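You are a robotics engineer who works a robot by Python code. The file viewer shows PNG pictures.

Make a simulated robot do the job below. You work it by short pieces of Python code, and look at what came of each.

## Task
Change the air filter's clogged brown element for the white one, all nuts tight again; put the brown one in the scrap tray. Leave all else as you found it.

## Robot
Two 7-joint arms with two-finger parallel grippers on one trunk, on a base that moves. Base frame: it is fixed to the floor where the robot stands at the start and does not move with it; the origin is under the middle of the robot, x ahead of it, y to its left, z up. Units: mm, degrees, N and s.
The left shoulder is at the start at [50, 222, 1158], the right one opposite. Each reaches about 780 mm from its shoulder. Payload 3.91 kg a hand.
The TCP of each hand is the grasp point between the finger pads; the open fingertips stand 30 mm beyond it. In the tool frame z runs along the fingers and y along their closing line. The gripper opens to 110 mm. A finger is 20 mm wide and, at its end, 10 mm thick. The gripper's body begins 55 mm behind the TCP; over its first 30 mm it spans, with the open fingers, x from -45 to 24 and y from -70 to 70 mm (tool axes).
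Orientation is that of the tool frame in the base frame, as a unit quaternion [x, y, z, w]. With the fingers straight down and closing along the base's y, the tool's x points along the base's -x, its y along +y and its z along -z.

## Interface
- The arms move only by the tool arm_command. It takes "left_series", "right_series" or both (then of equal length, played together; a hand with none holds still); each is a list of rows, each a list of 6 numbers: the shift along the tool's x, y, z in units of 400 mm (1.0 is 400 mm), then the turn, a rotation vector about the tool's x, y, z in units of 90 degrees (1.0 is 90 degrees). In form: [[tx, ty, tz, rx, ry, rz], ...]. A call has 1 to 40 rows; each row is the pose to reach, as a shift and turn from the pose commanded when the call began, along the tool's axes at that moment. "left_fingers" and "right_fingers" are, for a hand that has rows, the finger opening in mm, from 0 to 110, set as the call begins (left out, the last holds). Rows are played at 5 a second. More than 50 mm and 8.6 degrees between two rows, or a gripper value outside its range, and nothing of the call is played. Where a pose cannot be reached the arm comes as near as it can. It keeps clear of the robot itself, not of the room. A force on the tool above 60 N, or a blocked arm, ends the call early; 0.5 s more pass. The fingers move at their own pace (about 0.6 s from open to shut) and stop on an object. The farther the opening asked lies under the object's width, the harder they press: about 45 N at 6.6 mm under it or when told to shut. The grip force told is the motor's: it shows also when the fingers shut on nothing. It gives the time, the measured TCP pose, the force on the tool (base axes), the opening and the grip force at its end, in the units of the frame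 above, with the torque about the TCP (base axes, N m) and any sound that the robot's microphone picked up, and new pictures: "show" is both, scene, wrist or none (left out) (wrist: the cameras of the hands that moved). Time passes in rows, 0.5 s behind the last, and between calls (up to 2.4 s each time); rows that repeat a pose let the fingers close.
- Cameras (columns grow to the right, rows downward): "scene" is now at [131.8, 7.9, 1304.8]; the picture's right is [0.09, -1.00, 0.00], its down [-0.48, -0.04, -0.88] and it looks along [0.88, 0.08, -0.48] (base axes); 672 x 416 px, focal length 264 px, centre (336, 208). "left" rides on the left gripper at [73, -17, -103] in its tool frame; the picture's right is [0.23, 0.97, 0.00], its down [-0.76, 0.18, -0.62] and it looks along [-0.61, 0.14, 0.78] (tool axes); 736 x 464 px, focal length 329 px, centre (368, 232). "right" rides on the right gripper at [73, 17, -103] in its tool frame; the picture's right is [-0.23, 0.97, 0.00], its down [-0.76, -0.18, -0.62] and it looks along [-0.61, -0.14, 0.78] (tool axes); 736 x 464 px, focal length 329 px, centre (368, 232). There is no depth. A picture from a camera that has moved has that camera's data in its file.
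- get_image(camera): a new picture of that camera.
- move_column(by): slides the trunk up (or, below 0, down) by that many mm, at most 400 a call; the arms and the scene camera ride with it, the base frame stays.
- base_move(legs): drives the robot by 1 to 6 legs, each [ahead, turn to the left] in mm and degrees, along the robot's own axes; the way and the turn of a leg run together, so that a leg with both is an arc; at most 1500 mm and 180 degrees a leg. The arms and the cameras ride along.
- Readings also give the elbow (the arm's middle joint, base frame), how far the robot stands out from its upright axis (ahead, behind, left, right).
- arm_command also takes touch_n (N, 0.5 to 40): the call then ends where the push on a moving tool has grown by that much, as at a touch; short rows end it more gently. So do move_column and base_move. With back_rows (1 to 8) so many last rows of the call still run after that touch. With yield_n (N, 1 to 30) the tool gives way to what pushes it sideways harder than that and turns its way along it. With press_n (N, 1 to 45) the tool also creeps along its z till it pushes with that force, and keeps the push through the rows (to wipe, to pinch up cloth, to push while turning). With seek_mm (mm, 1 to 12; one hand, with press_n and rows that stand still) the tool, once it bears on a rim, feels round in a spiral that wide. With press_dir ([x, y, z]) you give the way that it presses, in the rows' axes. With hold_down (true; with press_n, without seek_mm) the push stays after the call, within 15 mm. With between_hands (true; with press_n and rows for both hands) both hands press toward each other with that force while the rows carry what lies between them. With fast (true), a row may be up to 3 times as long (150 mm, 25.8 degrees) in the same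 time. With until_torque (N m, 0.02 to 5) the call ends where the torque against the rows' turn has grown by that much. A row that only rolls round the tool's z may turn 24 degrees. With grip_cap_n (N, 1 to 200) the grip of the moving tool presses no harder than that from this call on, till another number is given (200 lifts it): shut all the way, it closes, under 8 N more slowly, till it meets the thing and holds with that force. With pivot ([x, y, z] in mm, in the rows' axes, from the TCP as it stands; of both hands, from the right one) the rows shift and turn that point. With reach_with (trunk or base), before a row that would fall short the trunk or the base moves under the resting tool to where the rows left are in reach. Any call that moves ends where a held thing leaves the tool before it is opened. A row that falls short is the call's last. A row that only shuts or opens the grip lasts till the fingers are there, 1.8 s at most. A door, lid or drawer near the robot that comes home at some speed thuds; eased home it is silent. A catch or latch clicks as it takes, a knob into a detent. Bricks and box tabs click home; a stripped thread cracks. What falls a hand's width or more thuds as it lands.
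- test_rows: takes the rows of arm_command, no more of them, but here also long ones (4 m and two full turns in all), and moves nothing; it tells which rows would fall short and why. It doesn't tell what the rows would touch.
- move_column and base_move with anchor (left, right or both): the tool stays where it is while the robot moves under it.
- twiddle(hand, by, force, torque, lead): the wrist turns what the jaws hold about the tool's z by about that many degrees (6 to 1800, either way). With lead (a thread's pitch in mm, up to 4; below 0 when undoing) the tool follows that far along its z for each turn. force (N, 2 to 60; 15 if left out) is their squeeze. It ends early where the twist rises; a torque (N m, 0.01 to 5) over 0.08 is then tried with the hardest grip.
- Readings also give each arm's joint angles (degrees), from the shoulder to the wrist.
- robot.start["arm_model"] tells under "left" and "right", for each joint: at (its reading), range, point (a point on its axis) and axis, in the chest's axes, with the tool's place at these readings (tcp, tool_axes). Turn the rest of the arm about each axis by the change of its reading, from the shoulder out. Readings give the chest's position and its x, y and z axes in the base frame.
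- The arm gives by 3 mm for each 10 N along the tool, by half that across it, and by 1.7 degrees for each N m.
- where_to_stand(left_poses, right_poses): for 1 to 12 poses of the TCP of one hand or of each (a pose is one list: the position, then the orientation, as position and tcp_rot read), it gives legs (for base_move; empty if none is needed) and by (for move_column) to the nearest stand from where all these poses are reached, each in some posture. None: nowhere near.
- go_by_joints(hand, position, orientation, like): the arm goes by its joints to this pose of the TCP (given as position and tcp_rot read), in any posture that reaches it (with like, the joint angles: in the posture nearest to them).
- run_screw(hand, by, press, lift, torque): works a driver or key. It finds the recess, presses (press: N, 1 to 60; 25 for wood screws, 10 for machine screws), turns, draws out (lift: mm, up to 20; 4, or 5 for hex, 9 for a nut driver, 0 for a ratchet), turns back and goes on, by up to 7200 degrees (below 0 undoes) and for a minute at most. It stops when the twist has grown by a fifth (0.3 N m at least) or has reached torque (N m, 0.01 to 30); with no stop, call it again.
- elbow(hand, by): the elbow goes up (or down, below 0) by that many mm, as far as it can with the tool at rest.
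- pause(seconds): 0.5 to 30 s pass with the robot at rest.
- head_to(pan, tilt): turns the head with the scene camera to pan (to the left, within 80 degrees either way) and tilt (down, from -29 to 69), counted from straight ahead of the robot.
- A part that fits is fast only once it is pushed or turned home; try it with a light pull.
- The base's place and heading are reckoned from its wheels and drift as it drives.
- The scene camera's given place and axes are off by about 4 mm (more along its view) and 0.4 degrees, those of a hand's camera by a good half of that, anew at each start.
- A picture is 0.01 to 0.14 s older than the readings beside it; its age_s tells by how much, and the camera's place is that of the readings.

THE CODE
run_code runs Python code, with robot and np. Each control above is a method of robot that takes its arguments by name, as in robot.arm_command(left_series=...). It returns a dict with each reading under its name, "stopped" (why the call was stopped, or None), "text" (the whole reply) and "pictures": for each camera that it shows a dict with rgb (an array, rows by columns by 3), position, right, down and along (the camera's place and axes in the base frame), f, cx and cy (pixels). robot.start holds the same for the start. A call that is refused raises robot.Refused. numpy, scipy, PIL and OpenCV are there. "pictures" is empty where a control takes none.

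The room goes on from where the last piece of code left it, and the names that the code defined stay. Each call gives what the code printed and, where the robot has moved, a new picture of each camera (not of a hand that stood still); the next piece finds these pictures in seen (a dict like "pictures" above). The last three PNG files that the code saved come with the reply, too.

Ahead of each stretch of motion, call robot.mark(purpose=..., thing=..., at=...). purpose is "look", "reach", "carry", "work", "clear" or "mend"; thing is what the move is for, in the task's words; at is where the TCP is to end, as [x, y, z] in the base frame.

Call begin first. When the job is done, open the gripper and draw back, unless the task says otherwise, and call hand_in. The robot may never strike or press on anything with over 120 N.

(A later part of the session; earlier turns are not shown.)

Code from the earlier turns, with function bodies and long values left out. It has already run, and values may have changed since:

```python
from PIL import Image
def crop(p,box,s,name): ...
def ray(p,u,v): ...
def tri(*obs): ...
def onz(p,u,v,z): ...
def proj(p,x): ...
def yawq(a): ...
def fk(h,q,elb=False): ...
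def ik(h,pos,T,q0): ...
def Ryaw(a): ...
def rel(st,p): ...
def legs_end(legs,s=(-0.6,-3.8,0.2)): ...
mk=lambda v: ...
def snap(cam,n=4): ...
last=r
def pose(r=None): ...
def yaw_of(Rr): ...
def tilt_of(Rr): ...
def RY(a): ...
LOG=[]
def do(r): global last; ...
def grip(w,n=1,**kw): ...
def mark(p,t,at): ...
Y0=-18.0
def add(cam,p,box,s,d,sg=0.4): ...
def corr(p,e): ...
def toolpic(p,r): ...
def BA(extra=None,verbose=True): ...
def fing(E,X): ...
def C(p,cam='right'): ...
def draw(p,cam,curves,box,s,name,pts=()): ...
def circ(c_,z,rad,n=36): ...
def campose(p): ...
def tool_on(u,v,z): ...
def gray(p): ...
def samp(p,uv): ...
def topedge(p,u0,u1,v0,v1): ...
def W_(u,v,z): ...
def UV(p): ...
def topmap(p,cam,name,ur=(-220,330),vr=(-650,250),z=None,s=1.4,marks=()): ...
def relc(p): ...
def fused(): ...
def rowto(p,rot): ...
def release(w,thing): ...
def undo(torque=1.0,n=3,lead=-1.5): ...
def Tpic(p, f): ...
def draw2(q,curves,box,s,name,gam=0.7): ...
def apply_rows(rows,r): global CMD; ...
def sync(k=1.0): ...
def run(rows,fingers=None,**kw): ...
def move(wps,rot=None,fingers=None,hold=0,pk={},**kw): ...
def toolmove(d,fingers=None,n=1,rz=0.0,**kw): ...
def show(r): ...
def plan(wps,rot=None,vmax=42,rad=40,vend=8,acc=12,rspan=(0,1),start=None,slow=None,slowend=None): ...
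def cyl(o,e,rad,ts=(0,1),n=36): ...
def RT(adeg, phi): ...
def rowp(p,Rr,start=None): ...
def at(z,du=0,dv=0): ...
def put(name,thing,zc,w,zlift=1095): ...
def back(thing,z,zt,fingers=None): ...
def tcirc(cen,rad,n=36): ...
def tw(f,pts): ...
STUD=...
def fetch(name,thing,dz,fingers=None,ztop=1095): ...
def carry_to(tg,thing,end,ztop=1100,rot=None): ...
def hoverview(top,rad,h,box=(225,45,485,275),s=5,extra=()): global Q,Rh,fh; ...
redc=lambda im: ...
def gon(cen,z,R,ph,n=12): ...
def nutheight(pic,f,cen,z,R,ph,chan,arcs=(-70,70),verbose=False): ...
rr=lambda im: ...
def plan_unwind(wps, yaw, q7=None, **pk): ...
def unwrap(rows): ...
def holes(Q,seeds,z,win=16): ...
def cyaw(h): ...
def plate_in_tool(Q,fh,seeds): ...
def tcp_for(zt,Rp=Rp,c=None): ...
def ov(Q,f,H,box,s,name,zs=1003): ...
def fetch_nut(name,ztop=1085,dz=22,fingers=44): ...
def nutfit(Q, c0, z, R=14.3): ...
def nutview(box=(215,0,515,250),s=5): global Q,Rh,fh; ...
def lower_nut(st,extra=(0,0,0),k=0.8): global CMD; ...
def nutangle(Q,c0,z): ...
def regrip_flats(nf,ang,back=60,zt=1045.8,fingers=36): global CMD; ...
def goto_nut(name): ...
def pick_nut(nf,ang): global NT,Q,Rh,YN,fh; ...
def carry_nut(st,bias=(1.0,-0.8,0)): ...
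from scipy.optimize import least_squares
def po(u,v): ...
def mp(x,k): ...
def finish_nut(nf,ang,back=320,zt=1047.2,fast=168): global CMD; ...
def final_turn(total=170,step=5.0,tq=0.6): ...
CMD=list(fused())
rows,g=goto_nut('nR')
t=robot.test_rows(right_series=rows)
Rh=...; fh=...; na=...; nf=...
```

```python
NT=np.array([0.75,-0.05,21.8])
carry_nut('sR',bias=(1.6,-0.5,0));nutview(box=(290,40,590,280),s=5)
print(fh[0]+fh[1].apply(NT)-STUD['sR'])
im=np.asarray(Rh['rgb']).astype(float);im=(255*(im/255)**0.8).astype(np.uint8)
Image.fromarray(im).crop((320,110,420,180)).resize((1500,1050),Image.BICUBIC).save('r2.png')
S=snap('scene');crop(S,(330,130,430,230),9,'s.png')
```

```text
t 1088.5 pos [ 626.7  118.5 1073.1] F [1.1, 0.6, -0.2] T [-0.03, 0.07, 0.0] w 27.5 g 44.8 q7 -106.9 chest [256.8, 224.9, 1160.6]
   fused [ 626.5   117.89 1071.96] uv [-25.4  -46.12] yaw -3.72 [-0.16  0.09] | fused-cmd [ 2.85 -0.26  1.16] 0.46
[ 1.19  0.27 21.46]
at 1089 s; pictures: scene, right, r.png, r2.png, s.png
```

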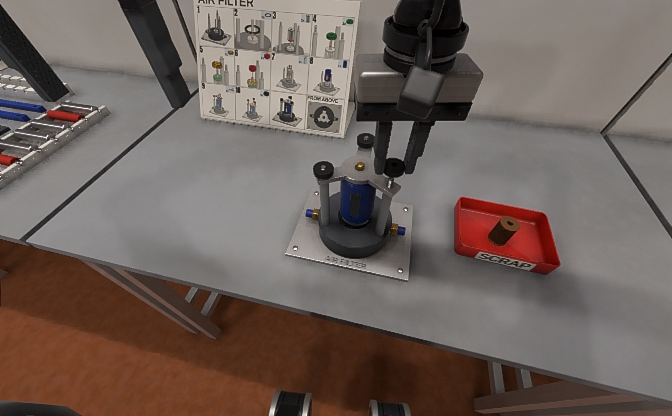

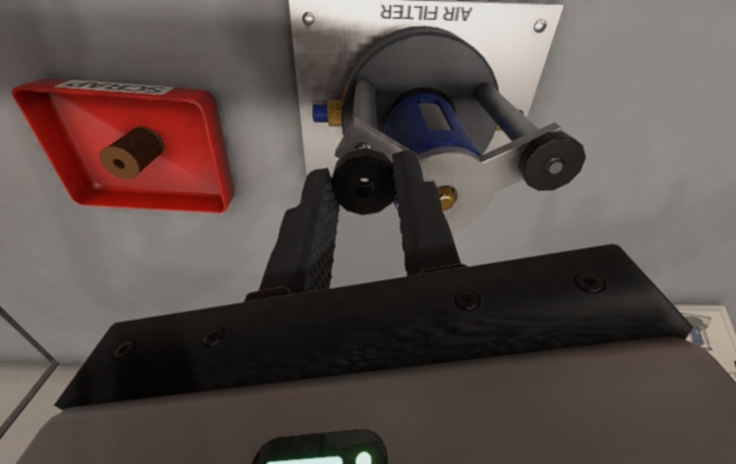

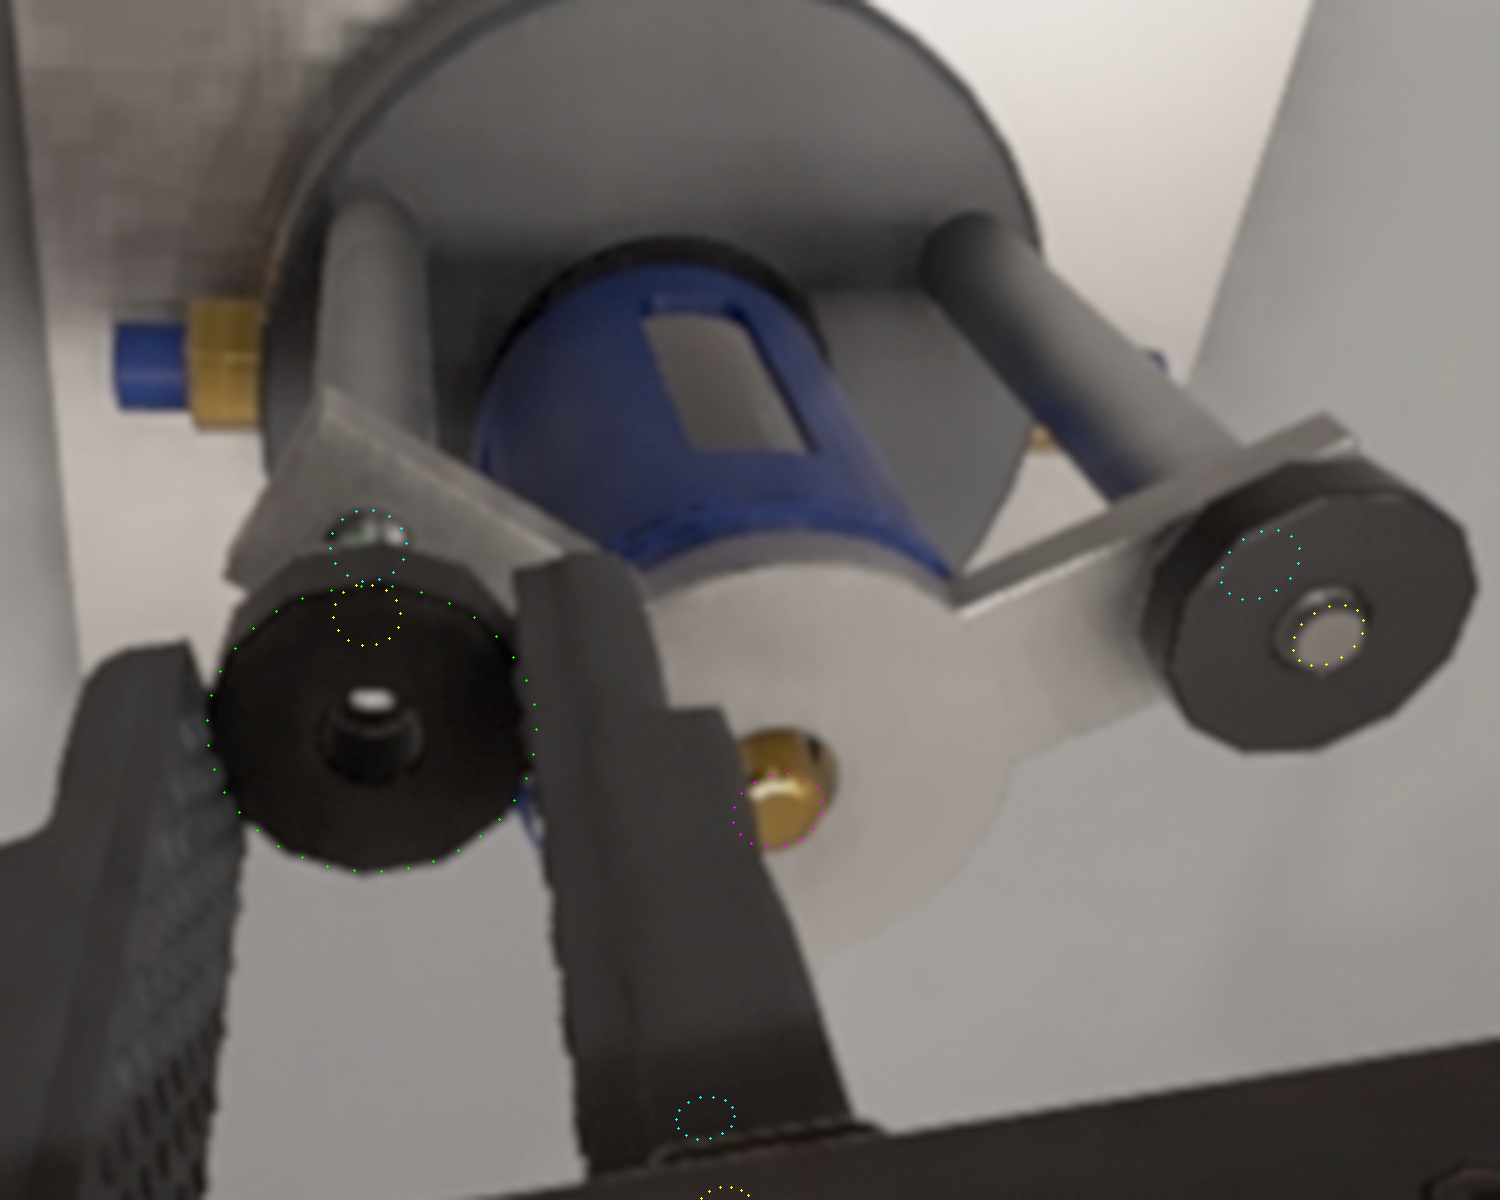

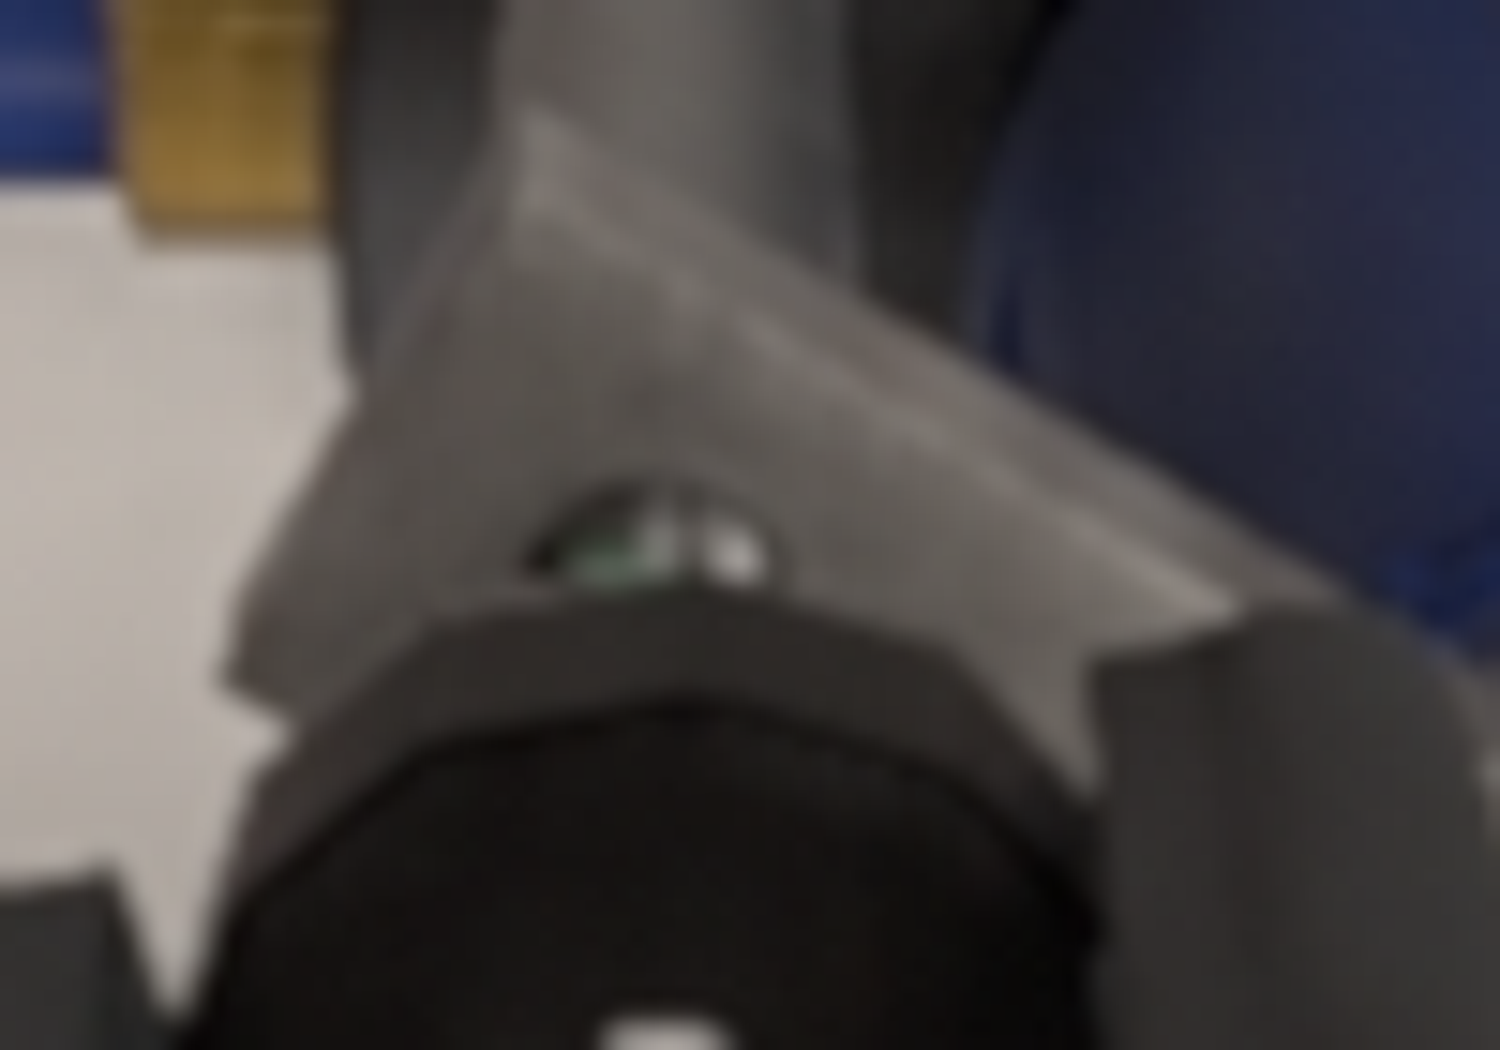

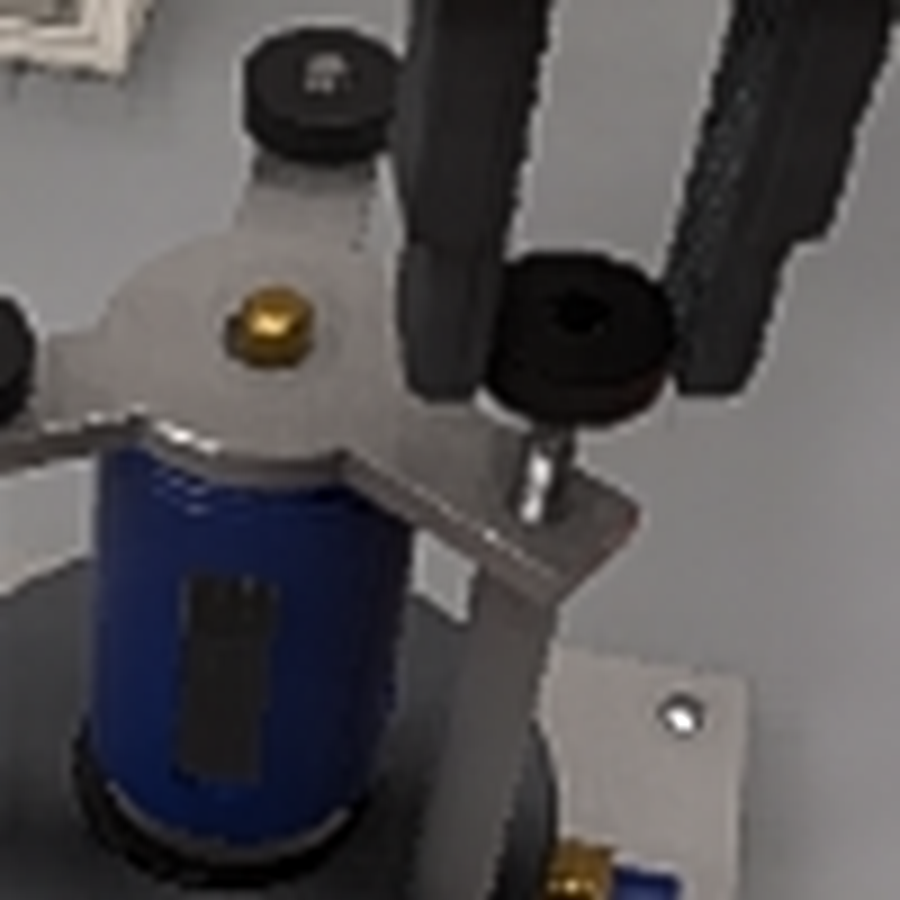

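```python
w1=CMD[0]+np.array([-1.1,-0.1,-4.0]);e=w1.copy();e[2]=1027.5+NT[2]
r=move([w1,e],None,pk=dict(vmax=2.5,vend=2.0,rad=1),touch_n=3.5)
nutview(box=(265,80,465,240),s=6)
print('nut top',fh[0][2]-NT[2],'off',fh[0]+fh[1].apply(NT)-STUD['sR'])
```

```text
t 1090.9 pos [ 625.4  117.3 1053. ] F [3.1, -1.2, 0.1] T [0.0, -0.06, 0.03] w 27.3 g 45.2 q7 -105.8 chest [257.1, 225.0, 1160.5]
   > stopped in row 9 (right hand): the force on the tool changed by as much as was asked; the commanded pose now lies on the row's line, as far along as the tool got
   fused [ 624.56  116.71 1053.08] uv [-26.87 -47.83] yaw -3.69 [-0.06  0.1 ] | fused-cmd [ 2.02 -1.33  0.01] 0.49
nut top 1031.279250225479 off [-0.71 -0.9   2.58]
at 1091 s; pictures: scene, right, r.png
```

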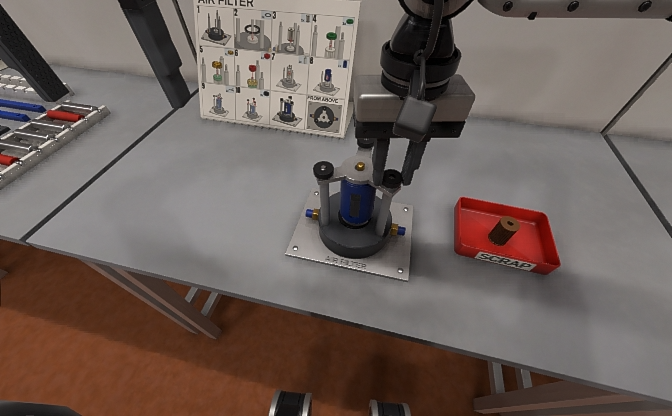

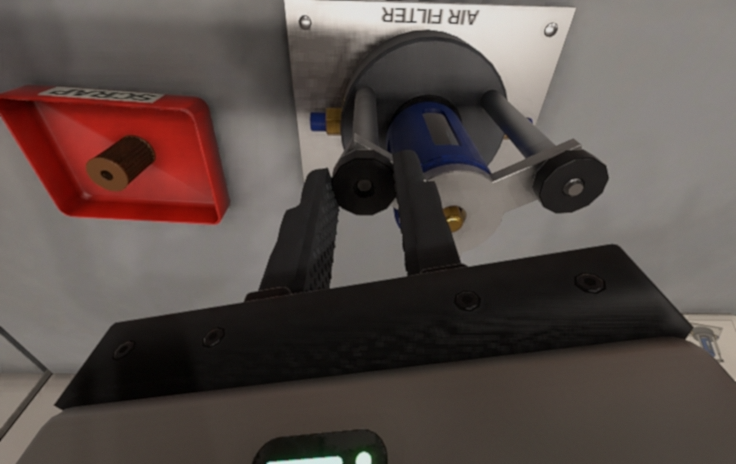

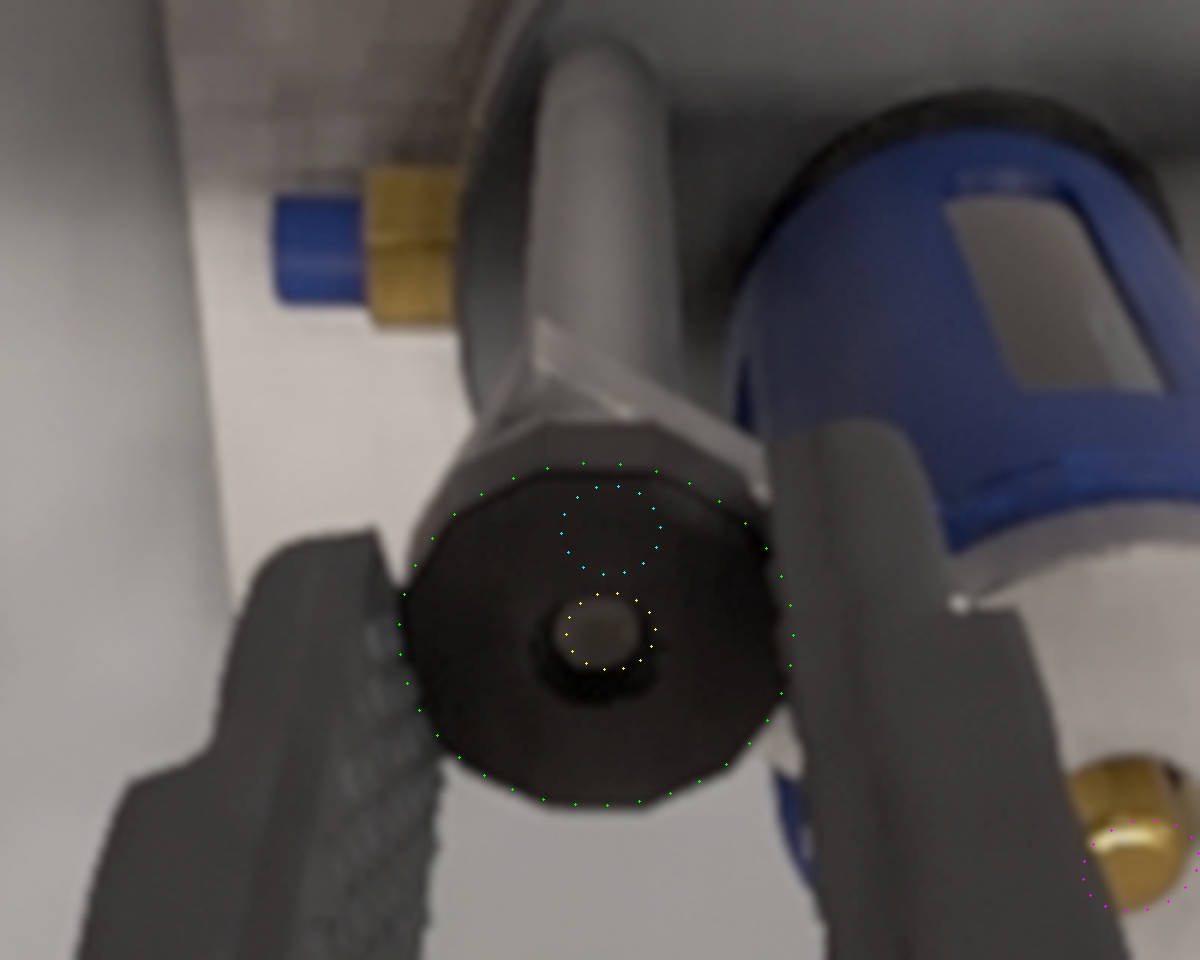

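```python
end=STUD['sR'].copy();end[2]=1048.0
mark('work','black nut',end)
r=do(robot.twiddle(hand='right',by=1800,lead=1.5,force=20,torque=0.4))
CMD=list(fused());fh=fused();print(fh[0],yaw_of(fh[1]),tilt_of(fh[1]))
Rh=snap('right');Q=Tpic(Rh,fh)
nf=nutfit(Q,STUD['sR'],1027);na=nutangle(Q,nf,1027);print(nf,nf[:2]-fh[0][:2],na)
draw2(Q,[circ(np.r_[nf[:2],0],1028.7,3.3,14),circ(np.r_[nf[:2],0],1027,14.5,24)],(265,100,465,260),6,'r.png',gam=0.6)
```

```text
t 1151.0 pos [ 625.3  116.8 1047.8] F [-0.5, 0.1, -0.3] T [-0.02, 0.0, 0.01] w 43.4 g 0.0 q7 172.8 chest [257.3, 225.1, 1160.8]
   > right_mean force: [0.19, 0.41, -0.05]
   > fingers rolled: 1190.0
   > strokes: 7
[ 624.73  116.66 1048.41] 65.08321043831492 [-0.18  0.53]
[622.36 114.86  17.23] [-2.36 -1.81] (np.float64(4.5242568593257015), np.float64(0.14885308833470176), array([15.28,  1.82,  1.19]))
at 1151 s; pictures: scene, right, r.png
```

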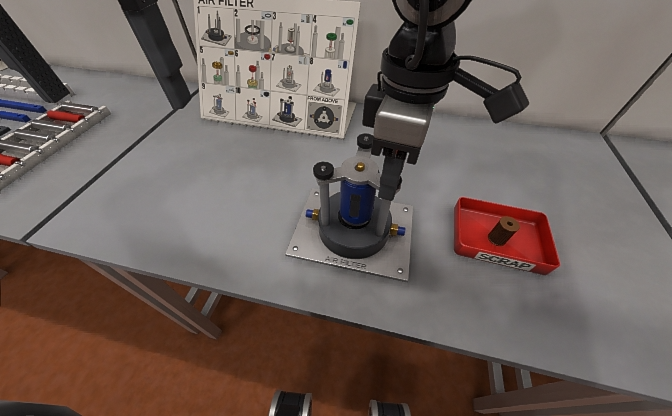

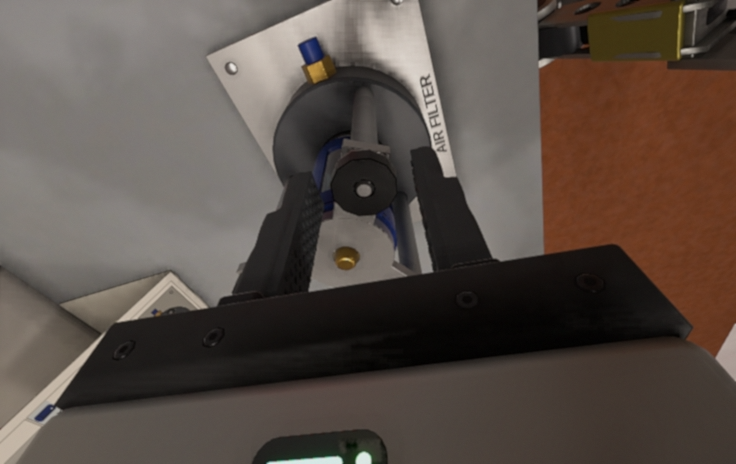

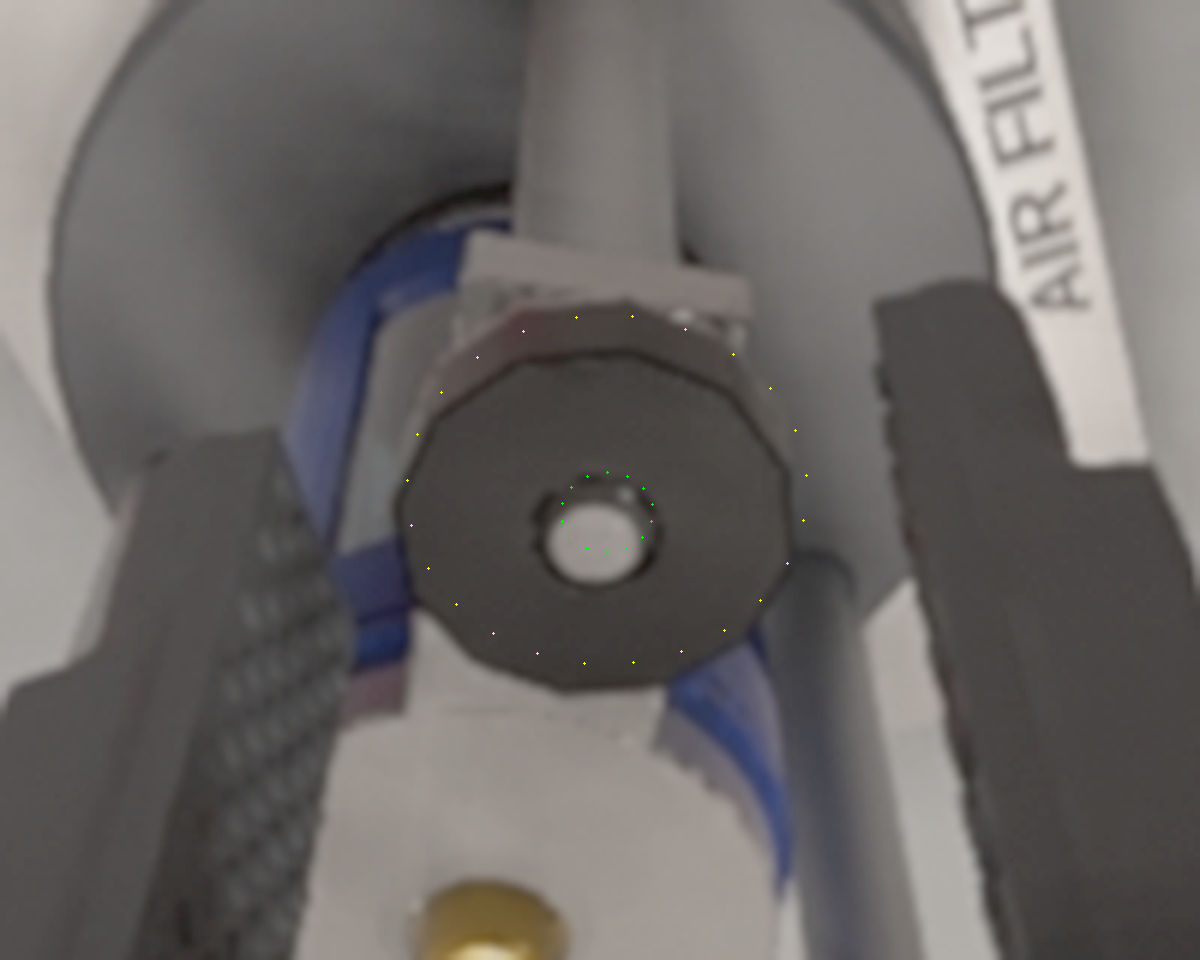

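```python
V=np.array([onz(Q,265+u/6,100+v/6,1027)[:2] for u,v in [(632,351),(523,358),(731,392),(787,471),(398,508),(437,420),(565,692),(672,682)]])
s=least_squares(lambda x:np.linalg.norm(V-x[:2],axis=1)-x[2],[624.5,117,14.5]);nf=s.x
an=np.arctan2(V[:,1]-nf[1],V[:,0]-nf[0]);ang=np.degrees(np.angle(np.exp(12j*an).mean()))/12%30
print(nf,ang,np.degrees(an)%30,nf[:2]-fh[0][:2])
assert np.linalg.norm(nf[:2]-fh[0][:2])<1.5
mark('work','black nut',np.r_[nf[:2],1046.2])
r=finish_nut(nf,ang)
if not r['stopped']:
    r=final_turn(total=170)
```

```text
[624.56 116.48  14.69] 12.691023834044836 [12.31 11.88 12.26 12.18 13.7  12.63 11.77 14.88] [-0.17 -0.18]
322.60781339572986 every row is in reach
t 1154.4 pos [ 626.2  117.5 1045.8] F [0.3, -1.2, -0.4] T [0.03, 0.0, 0.0] w 38.2 g 0.1 q7 -135.7 chest [256.9, 224.5, 1162.2]
   fused [ 625.4   117.8  1045.81] uv [-26.41 -46.54] yaw 28.02 [-0.15  0.6 ] | fused-cmd [ 0.84  1.32 -1.39] 0.33
t 1155.4 pos [ 626.1  117.3 1046.3] F [0.4, -0.7, 1.0] T [-0.09, -0.03, 0.03] w 27.7 g 45.1 q7 -135.6 chest [256.9, 224.4, 1162.2]
   > right_mean force: [0.25, -0.55, -0.09]
t 1158.2 pos [ 626.3  117.6 1045.8] F [-0.6, 0.0, -0.1] T [-0.04, -0.27, 0.01] w 26.8 g 45.2 q7 29.2 chest [256.1, 224.6, 1159.4]
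t 1165.1 pos [ 626.   117.3 1045.6] F [0.6, -0.2, -0.4] T [0.0, -0.12, -0.28] w 26.6 g 44.8 q7 152.4 chest [256.9, 223.6, 1159.1]
   > stopped in row 27 (right hand): the torque grew by the amount asked; the commanded pose is now the measured one
turned 131.2876780876338 [ 625.29  117.24 1045.72] [0.0, -0.12, -0.28] [40.0, -330.0]
at 1165 s; pictures: scene, right, cmp.png
```

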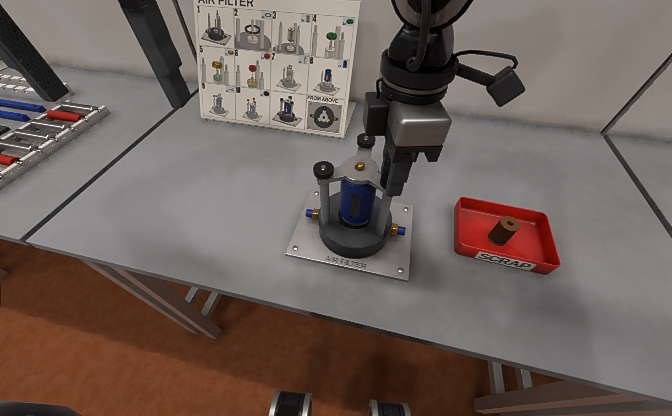

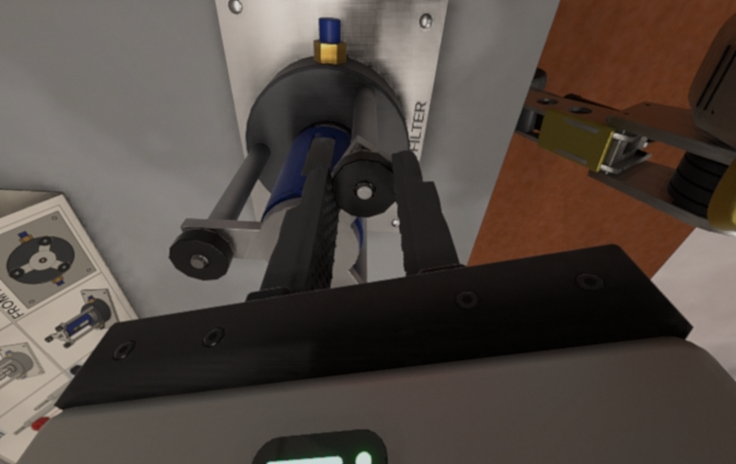

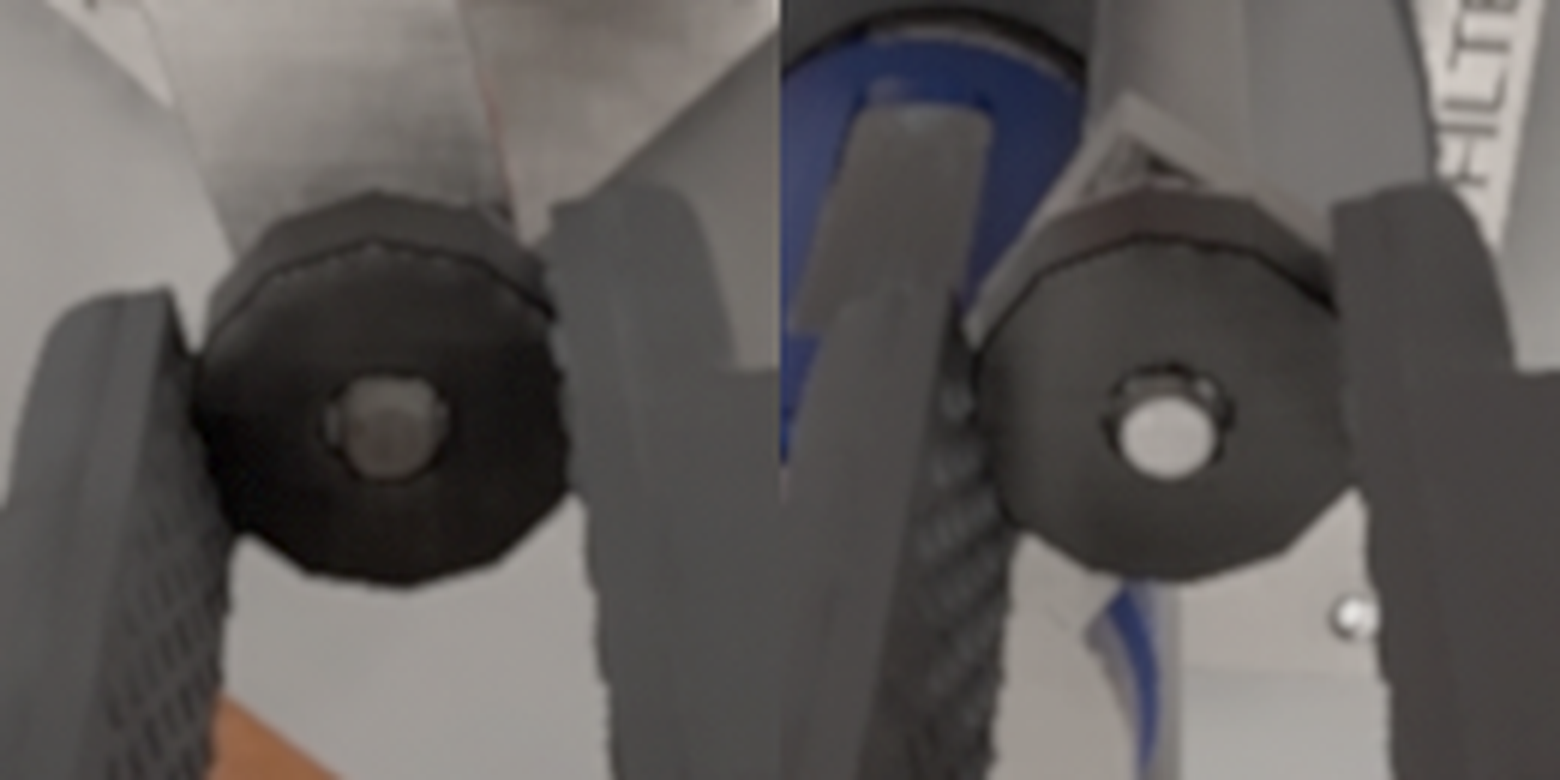

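```python
CMD=list(fused())
r=release(44,'black nut')
p0=CMD[0].copy();endp=W_(-70,-215,1150)
mark('clear','air filter',endp)
wps=[[p0[0],p0[1],1120],endp]
rows,d=plan_unwind(wps,Y0,rad=[50],rspan=(0.05,1.0));rows=unwrap(rows);print(len(rows),d)
t=robot.test_rows(right_series=rows);print(t['text'][:300])
if 'every row' in t['text'] and len(rows)<=40:
    r=run(rows);assert not r['stopped']
S=snap('scene');crop(S,(270,110,580,300),4.5,'s.png')
Rh=snap('right');Image.fromarray(np.asarray(Rh['rgb']).astype(np.uint8)).resize((1472,928),Image.LANCZOS).save('r.png')
keys=set()
for L in LOG: keys|=set(L.keys())
print(keys)
for i,L in enumerate(LOG):
    ex=[k for k in L if k not in r and k not in('fingers rolled','strokes','left_mean force','right_mean force',"right joints allow a turn about the tool's z of")]
    if ex: print(i,L['time'],{k:L[k] for k in ex})
```

```text
t 1166.1 pos [ 626.   117.2 1045.5] F [0.8, 0.9, -0.2] T [0.01, 0.02, -0.01] w 43.7 g 0.2 q7 151.9 chest [256.9, 223.6, 1159.0]
   > right_mean force: [0.16, -0.12, 0.18]
36 253.44403401437552
every row is in reach
t 1173.8 pos [ 533.8  -30.9 1150.4] F [0.2, -0.9, -0.2] T [0.0, -0.02, -0.01] w 43.7 g 0.1 q7 -100.9 chest [257.6, 225.4, 1159.3]
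   fused [ 533.73  -31.08 1149.65] uv [ -67.59 -216.46] yaw -17.29 [-0.13  0.04] | fused-cmd [ 1.84 -2.14 -0.35] 0.71
{'stopped', 'stopped in row 27 (right hand)', 'left_elbow', 'right_mean force', 'time', 'right_tcp_rot', 'stopped in row 15 (right hand)', 'left_wrist_force', 'stopped in row 3 (right hand)', 'head pan, tilt', 'right_torque', 'fingers rolled', 'left_tcp_rot', 'right_grasp_force', 'right_grip_width', 'robot x, y, heading', 'left_mean force', 'left_position', "right joints allow a turn about the tool's z of", 'stopped in row 9 (right hand)', 'chest axes', 'the right tool went since the first touch', 'right_wrist_force', 'stopped in row 5 (right hand)', 'text', 'stands out', 'strokes', 'stopped in row 23 (right hand)', 'stopped in row 4 (right hand)', 'stopped in row 17 (right hand)', 'stopped in row 8 (right hand)', 'chest position', 'right_elbow', 'stopped in row 25 (right hand)', 'left_torque', 'stopped in row 7 (right hand)', 'right_position', 'trunk travel left (down, up)', 'left_grip_width', 'left_grasp_force', 'left_joint angles', 'heard', 'stopped in row 6 (right hand)', 'right_joint angles'}
6 135.5 {'stopped in row 6 (right hand)': "the force on the tool changed by as much as was asked; the commanded pose now lies on the row's line, as far along as the tool got"}
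13 256.7 {'stopped in row 4 (right hand)': "the force on the tool changed by as much as was asked; the commanded pose now lies on the row's line, as far along as the tool got"}
20 377.8 {'stopped in row 6 (right hand)': "the force on the tool changed by as much as was asked; the commanded pose now lies on the row's line, as far along as the tool got"}
31 394.8 {'stopped in row 6 (right hand)': "the force on the tool changed by as much as was asked; the commanded pose now lies on the row's line, as far along as the tool got"}
40 412.3 {'stopped in row 9 (right hand)': "the force on the tool changed by as much as was asked; the commanded pose now lies on the row's line, as far along as the tool got"}
46 424.5 {'heard': 'thud', 'stopped in row 15 (right hand)': 'the held thing left the tool; the commanded pose is now the measured one'}
52 435.0 {'stopped in row 5 (right hand)': "the force on the tool changed by as much as was asked; the commanded pose now lies on the row's line, as far along as the tool got"}
58 444.9 {'stopped in row 8 (right hand)': "the force on the tool changed by as much as was asked; the commanded pose now lies on the row's line, as far along as the tool got"}
65 568.3 {'stopped in row 7 (right hand)': "the force on the tool changed by as much as was asked; the commanded pose now lies on the row's line, as far along as the tool got"}
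73 583.8 {'stopped in row 6 (right hand)': "the force on the tool changed by as much as was asked; the commanded pose now lies on the row's line, as far along as the tool got"}
80 598.5 {'stopped in row 7 (right hand)': "the force on the tool changed by as much as was asked; the commanded pose now lies on the row's line, as far along as the tool got"}
86 613.1 {'stopped in row 6 (right hand)': "the force on the tool changed by as much as was asked; the commanded pose now lies on the row's line, as far along as the tool got"}
92 624.5 {'stopped in row 7 (right hand)': "the force on the tool changed by as much as was asked; the commanded pose now lies on the row's line, as far along as the tool got"}
93 628.4 {'stopped in row 17 (right hand)': "the force on the tool changed by as much as was asked; the commanded pose now lies on the row's line, as far along as the tool got"}
94 630.6 {'stopped in row 8 (right hand)': "the force on the tool changed by as much as was asked; the commanded pose now lies on the row's line, as far along as the tool got"}
101 645.0 {'stopped in row 8 (right hand)': "the force on the tool changed by as much as was asked; the commanded pose now lies on the row's line, as far along as the tool got"}
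102 646.4 {'stopped in row 4 (right hand)': "the force on the tool changed by as much as was asked; the commanded pose now lies on the row's line, as far along as the tool got"}
103 650.5 {'the right tool went since the first touch': [0.6, 1.2, -17.9], 'stopped in row 3 (right hand)': 'it sank and bears again, or is held from two sides; the commanded pose is now the measured one'}
109 663.7 {'stopped in row 8 (right hand)': "the force on the tool changed by as much as was asked; the commanded pose now lies on the row's line, as far along as the tool got"}
110 666.9 {'the right tool went since the first touch': [1.0, 0.7, -9.9], 'stopped in row 3 (right hand)': 'it sank and bears again, or is held from two sides; the commanded pose is now the measured one'}
116 680.3 {'stopped in row 8 (right hand)': "the force on the tool changed by as much as was asked; the commanded pose now lies on the row's line, as far along as the tool got"}
120 788.7 {'stopped in row 8 (right hand)': 'the torque grew by the amount asked; the commanded pose is now the measured one'}
126 809.4 {'stopped in row 23 (right hand)': "the force on the tool changed by as much as was asked; the commanded pose now lies on the row's line, as far along as the tool got"}
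140 843.1 {'stopped in row 7 (right hand)': "the force on the tool changed by as much as was asked; the commanded pose now lies on the row's line, as far along as the tool got"}
148 858.5 {'stopped in row 3 (right hand)': "the force on the tool changed by as much as was asked; the commanded pose now lies on the row's line, as far along as the tool got"}
153 986.1 {'stopped in row 5 (right hand)': 'the torque grew by the amount asked; the commanded pose is now the measured one'}
159 1001.9 {'stopped in row 9 (right hand)': "the force on the tool changed by as much as was asked; the commanded pose now lies on the row's line, as far along as the tool got"}
164 1074.8 {'stopped in row 25 (right hand)': 'the torque grew by the amount asked; the commanded pose is now the measured one'}
170 1090.9 {'stopped in row 9 (right hand)': "the force on the tool changed by as much as was asked; the commanded pose now lies on the row's line, as far along as the tool got"}
175 1165.1 {'stopped in row 27 (right hand)': 'the torque grew by the amount asked; the commanded pose is now the measured one'}
at 1174 s; pictures: scene, right, s.png, r.png
```

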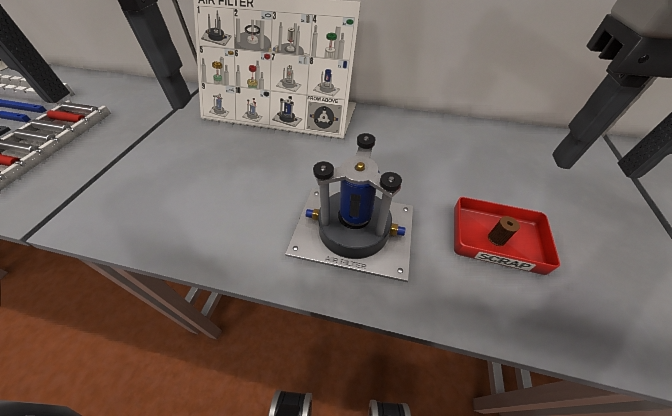

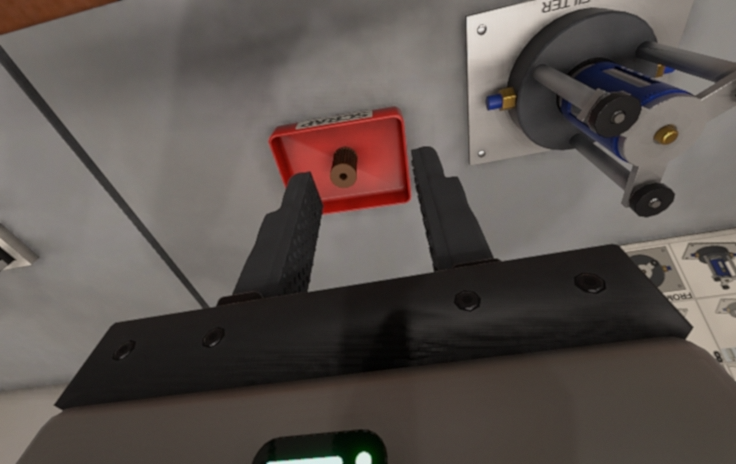

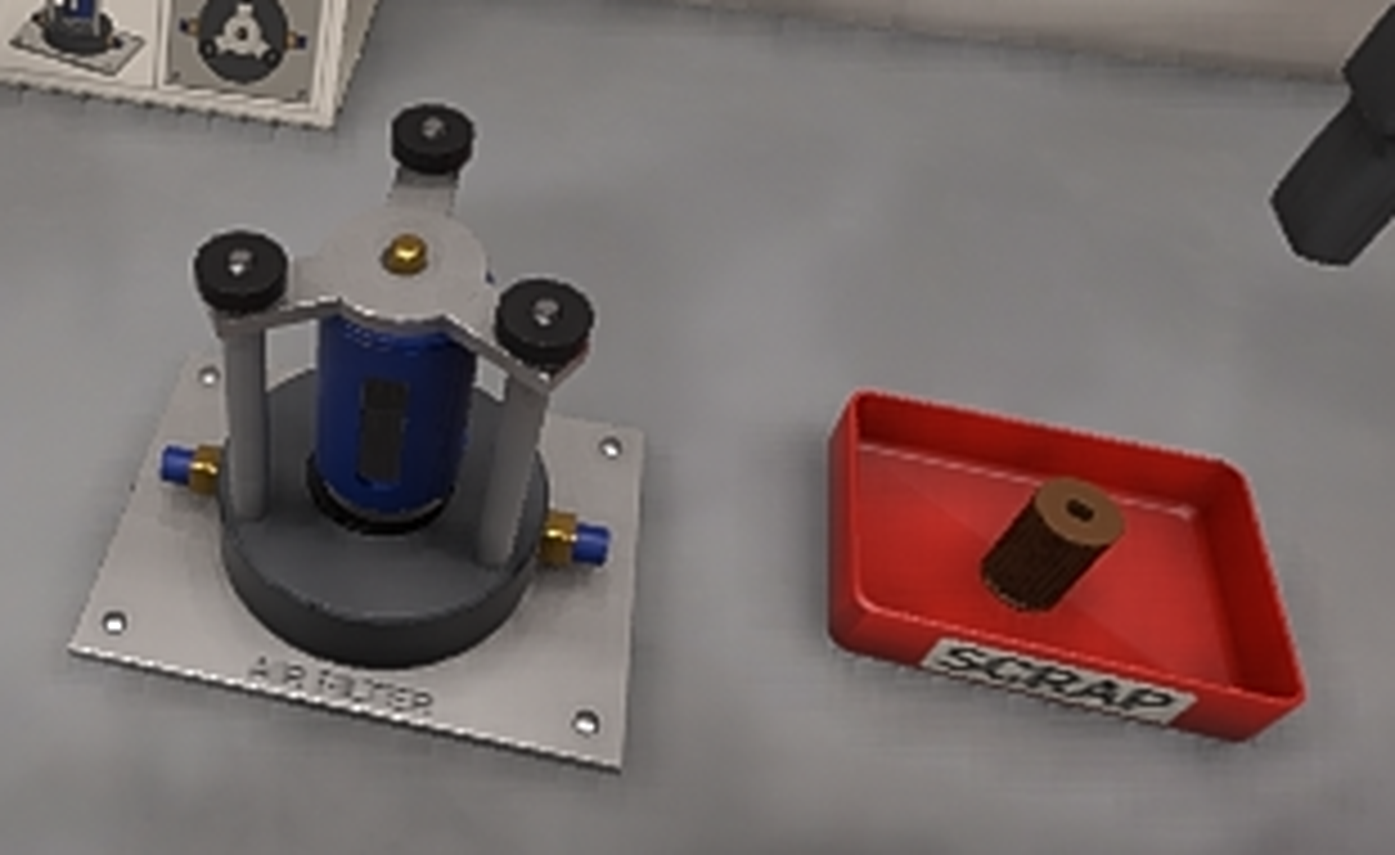

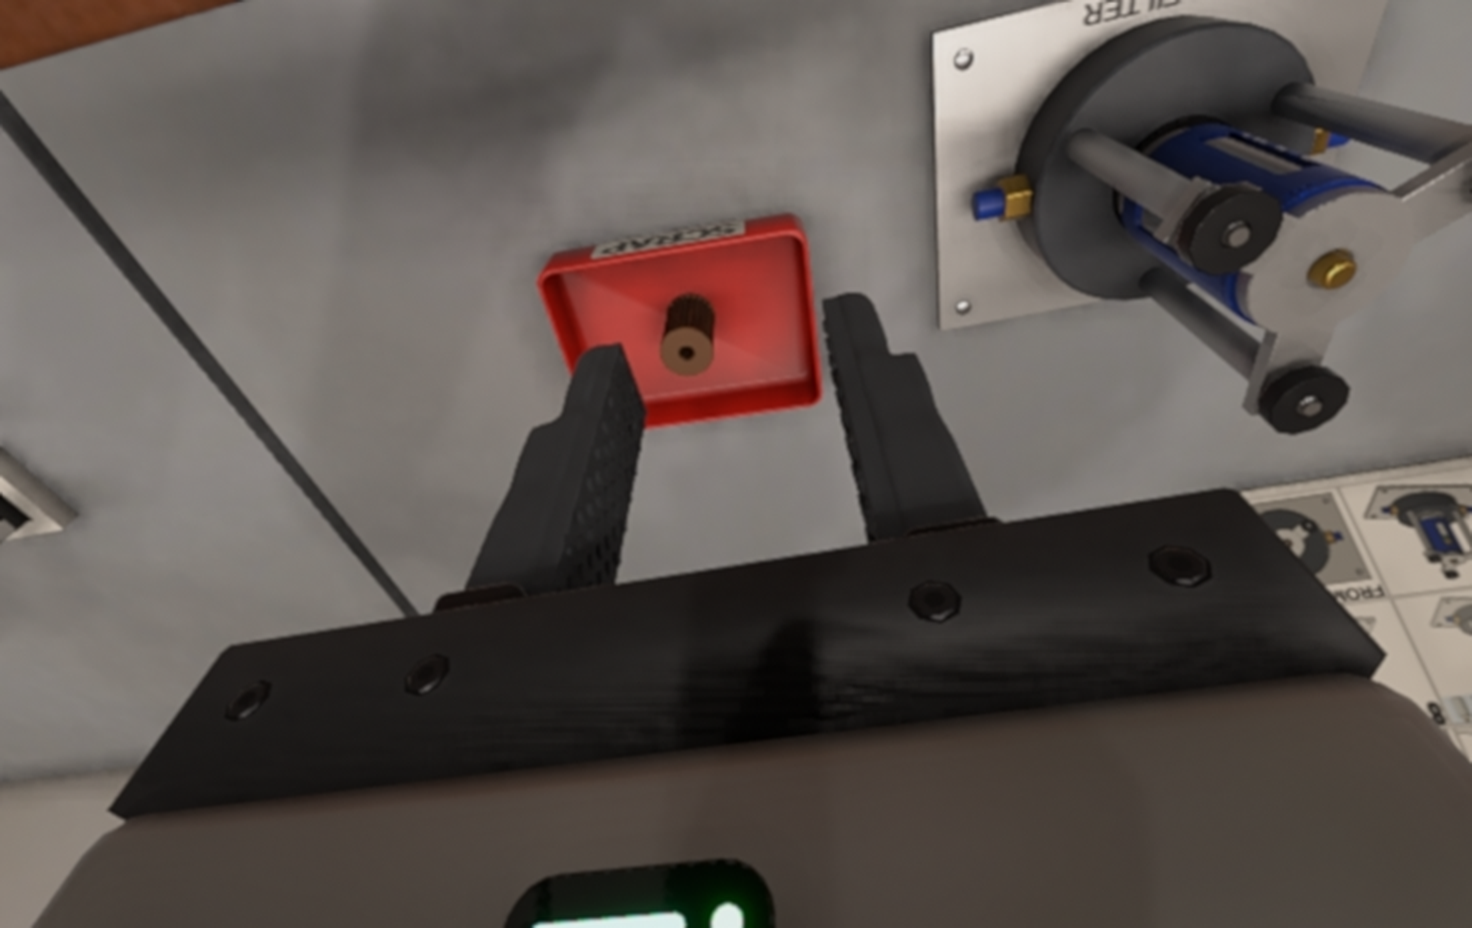

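```python
P0=robot.start['pictures']['scene'];S=snap('scene')
pts={'tray':[(461,197),(546,213),(560,264)],'card':[(344,135),(201,118)]}
cur=[]
for u,v in pts['tray']: cur.append(onz(S,u,v,880))
for u,v in pts['card']: cur.append(onz(S,u,v,851))
for u,v in [(286,254),(408,280),(413,205)]: cur.append(onz(S,u,v,855))
uv=np.array([proj(P0,p) for p in cur]+[proj(P0,v) for v in STUD.values()]);x0,y0=(uv.min(0)-30).astype(int);x1,y1=(uv.max(0)+30).astype(int)
draw2(P0,[np.vstack([circ(p,p[2],2,8) for p in cur]),np.vstack([circ(v,1026,14.5,16) for v in STUD.values()])],(int(x0),int(y0),int(x1),int(y1)),6,'start.png',gam=0.9)
print(last['left_grip_width'],last['right_grip_width'],last['left_position'],last['right_position'])
```

```text
109.9 43.7 [621.8, 394.4, 1181.7] [533.8, -30.9, 1150.4]
at 1174 s; pictures: start.png
```

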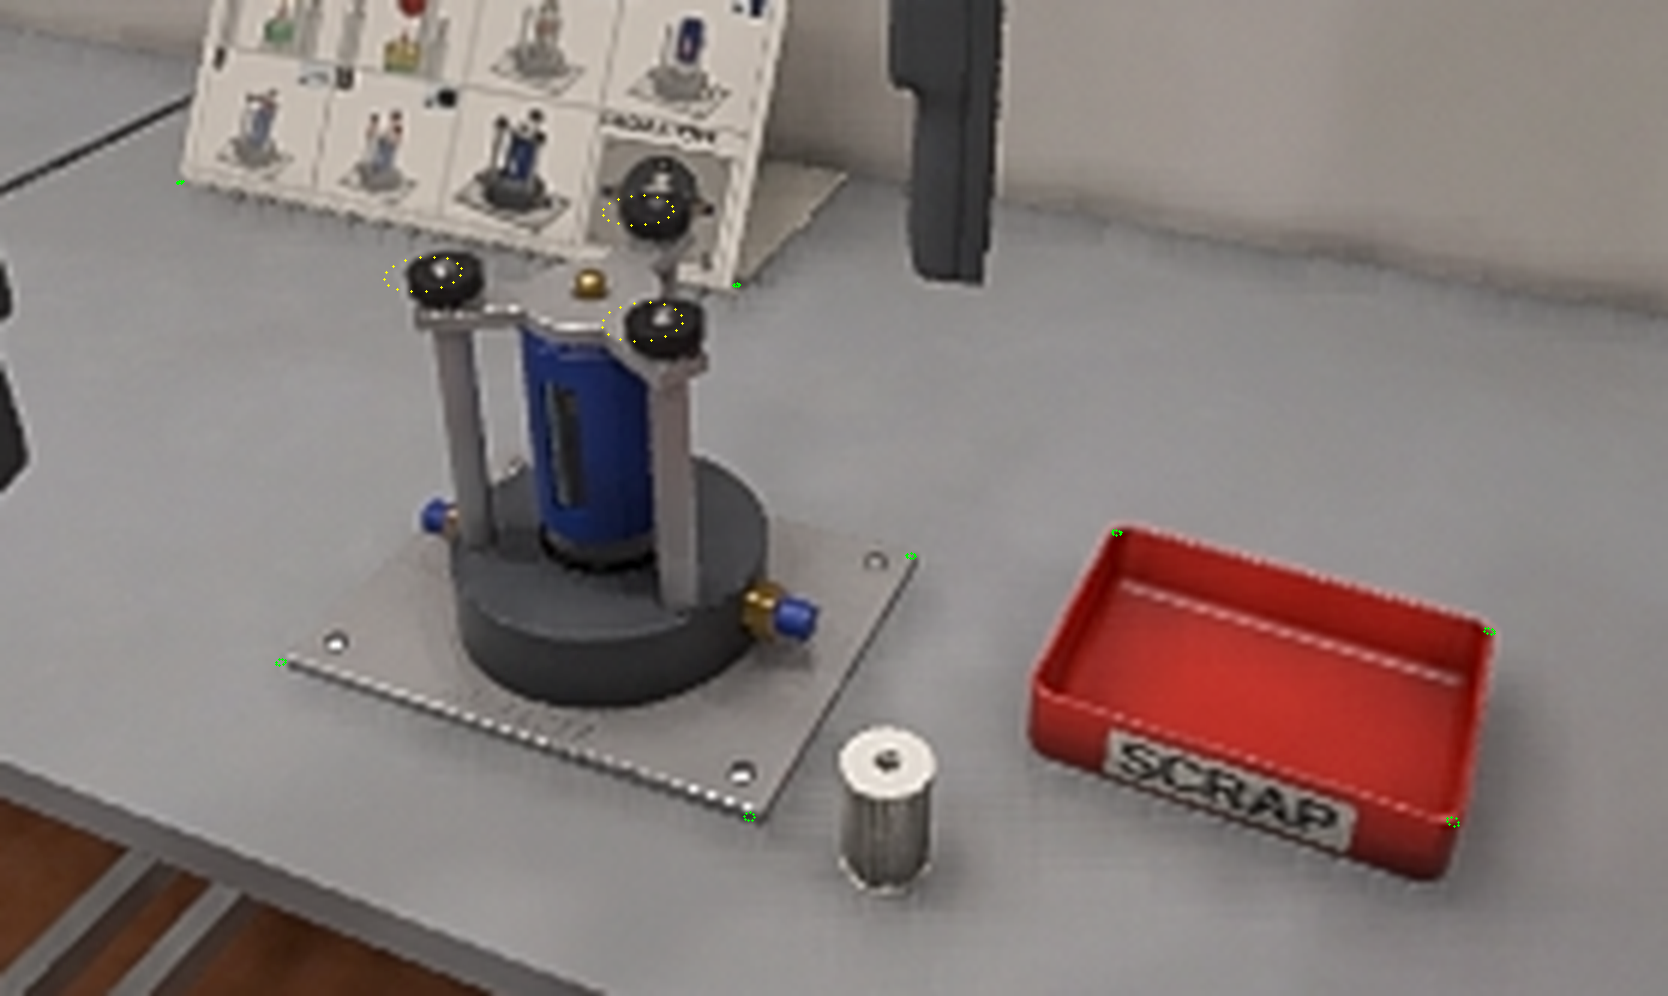

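Request:
hand_in()

```text
Handed in.
```

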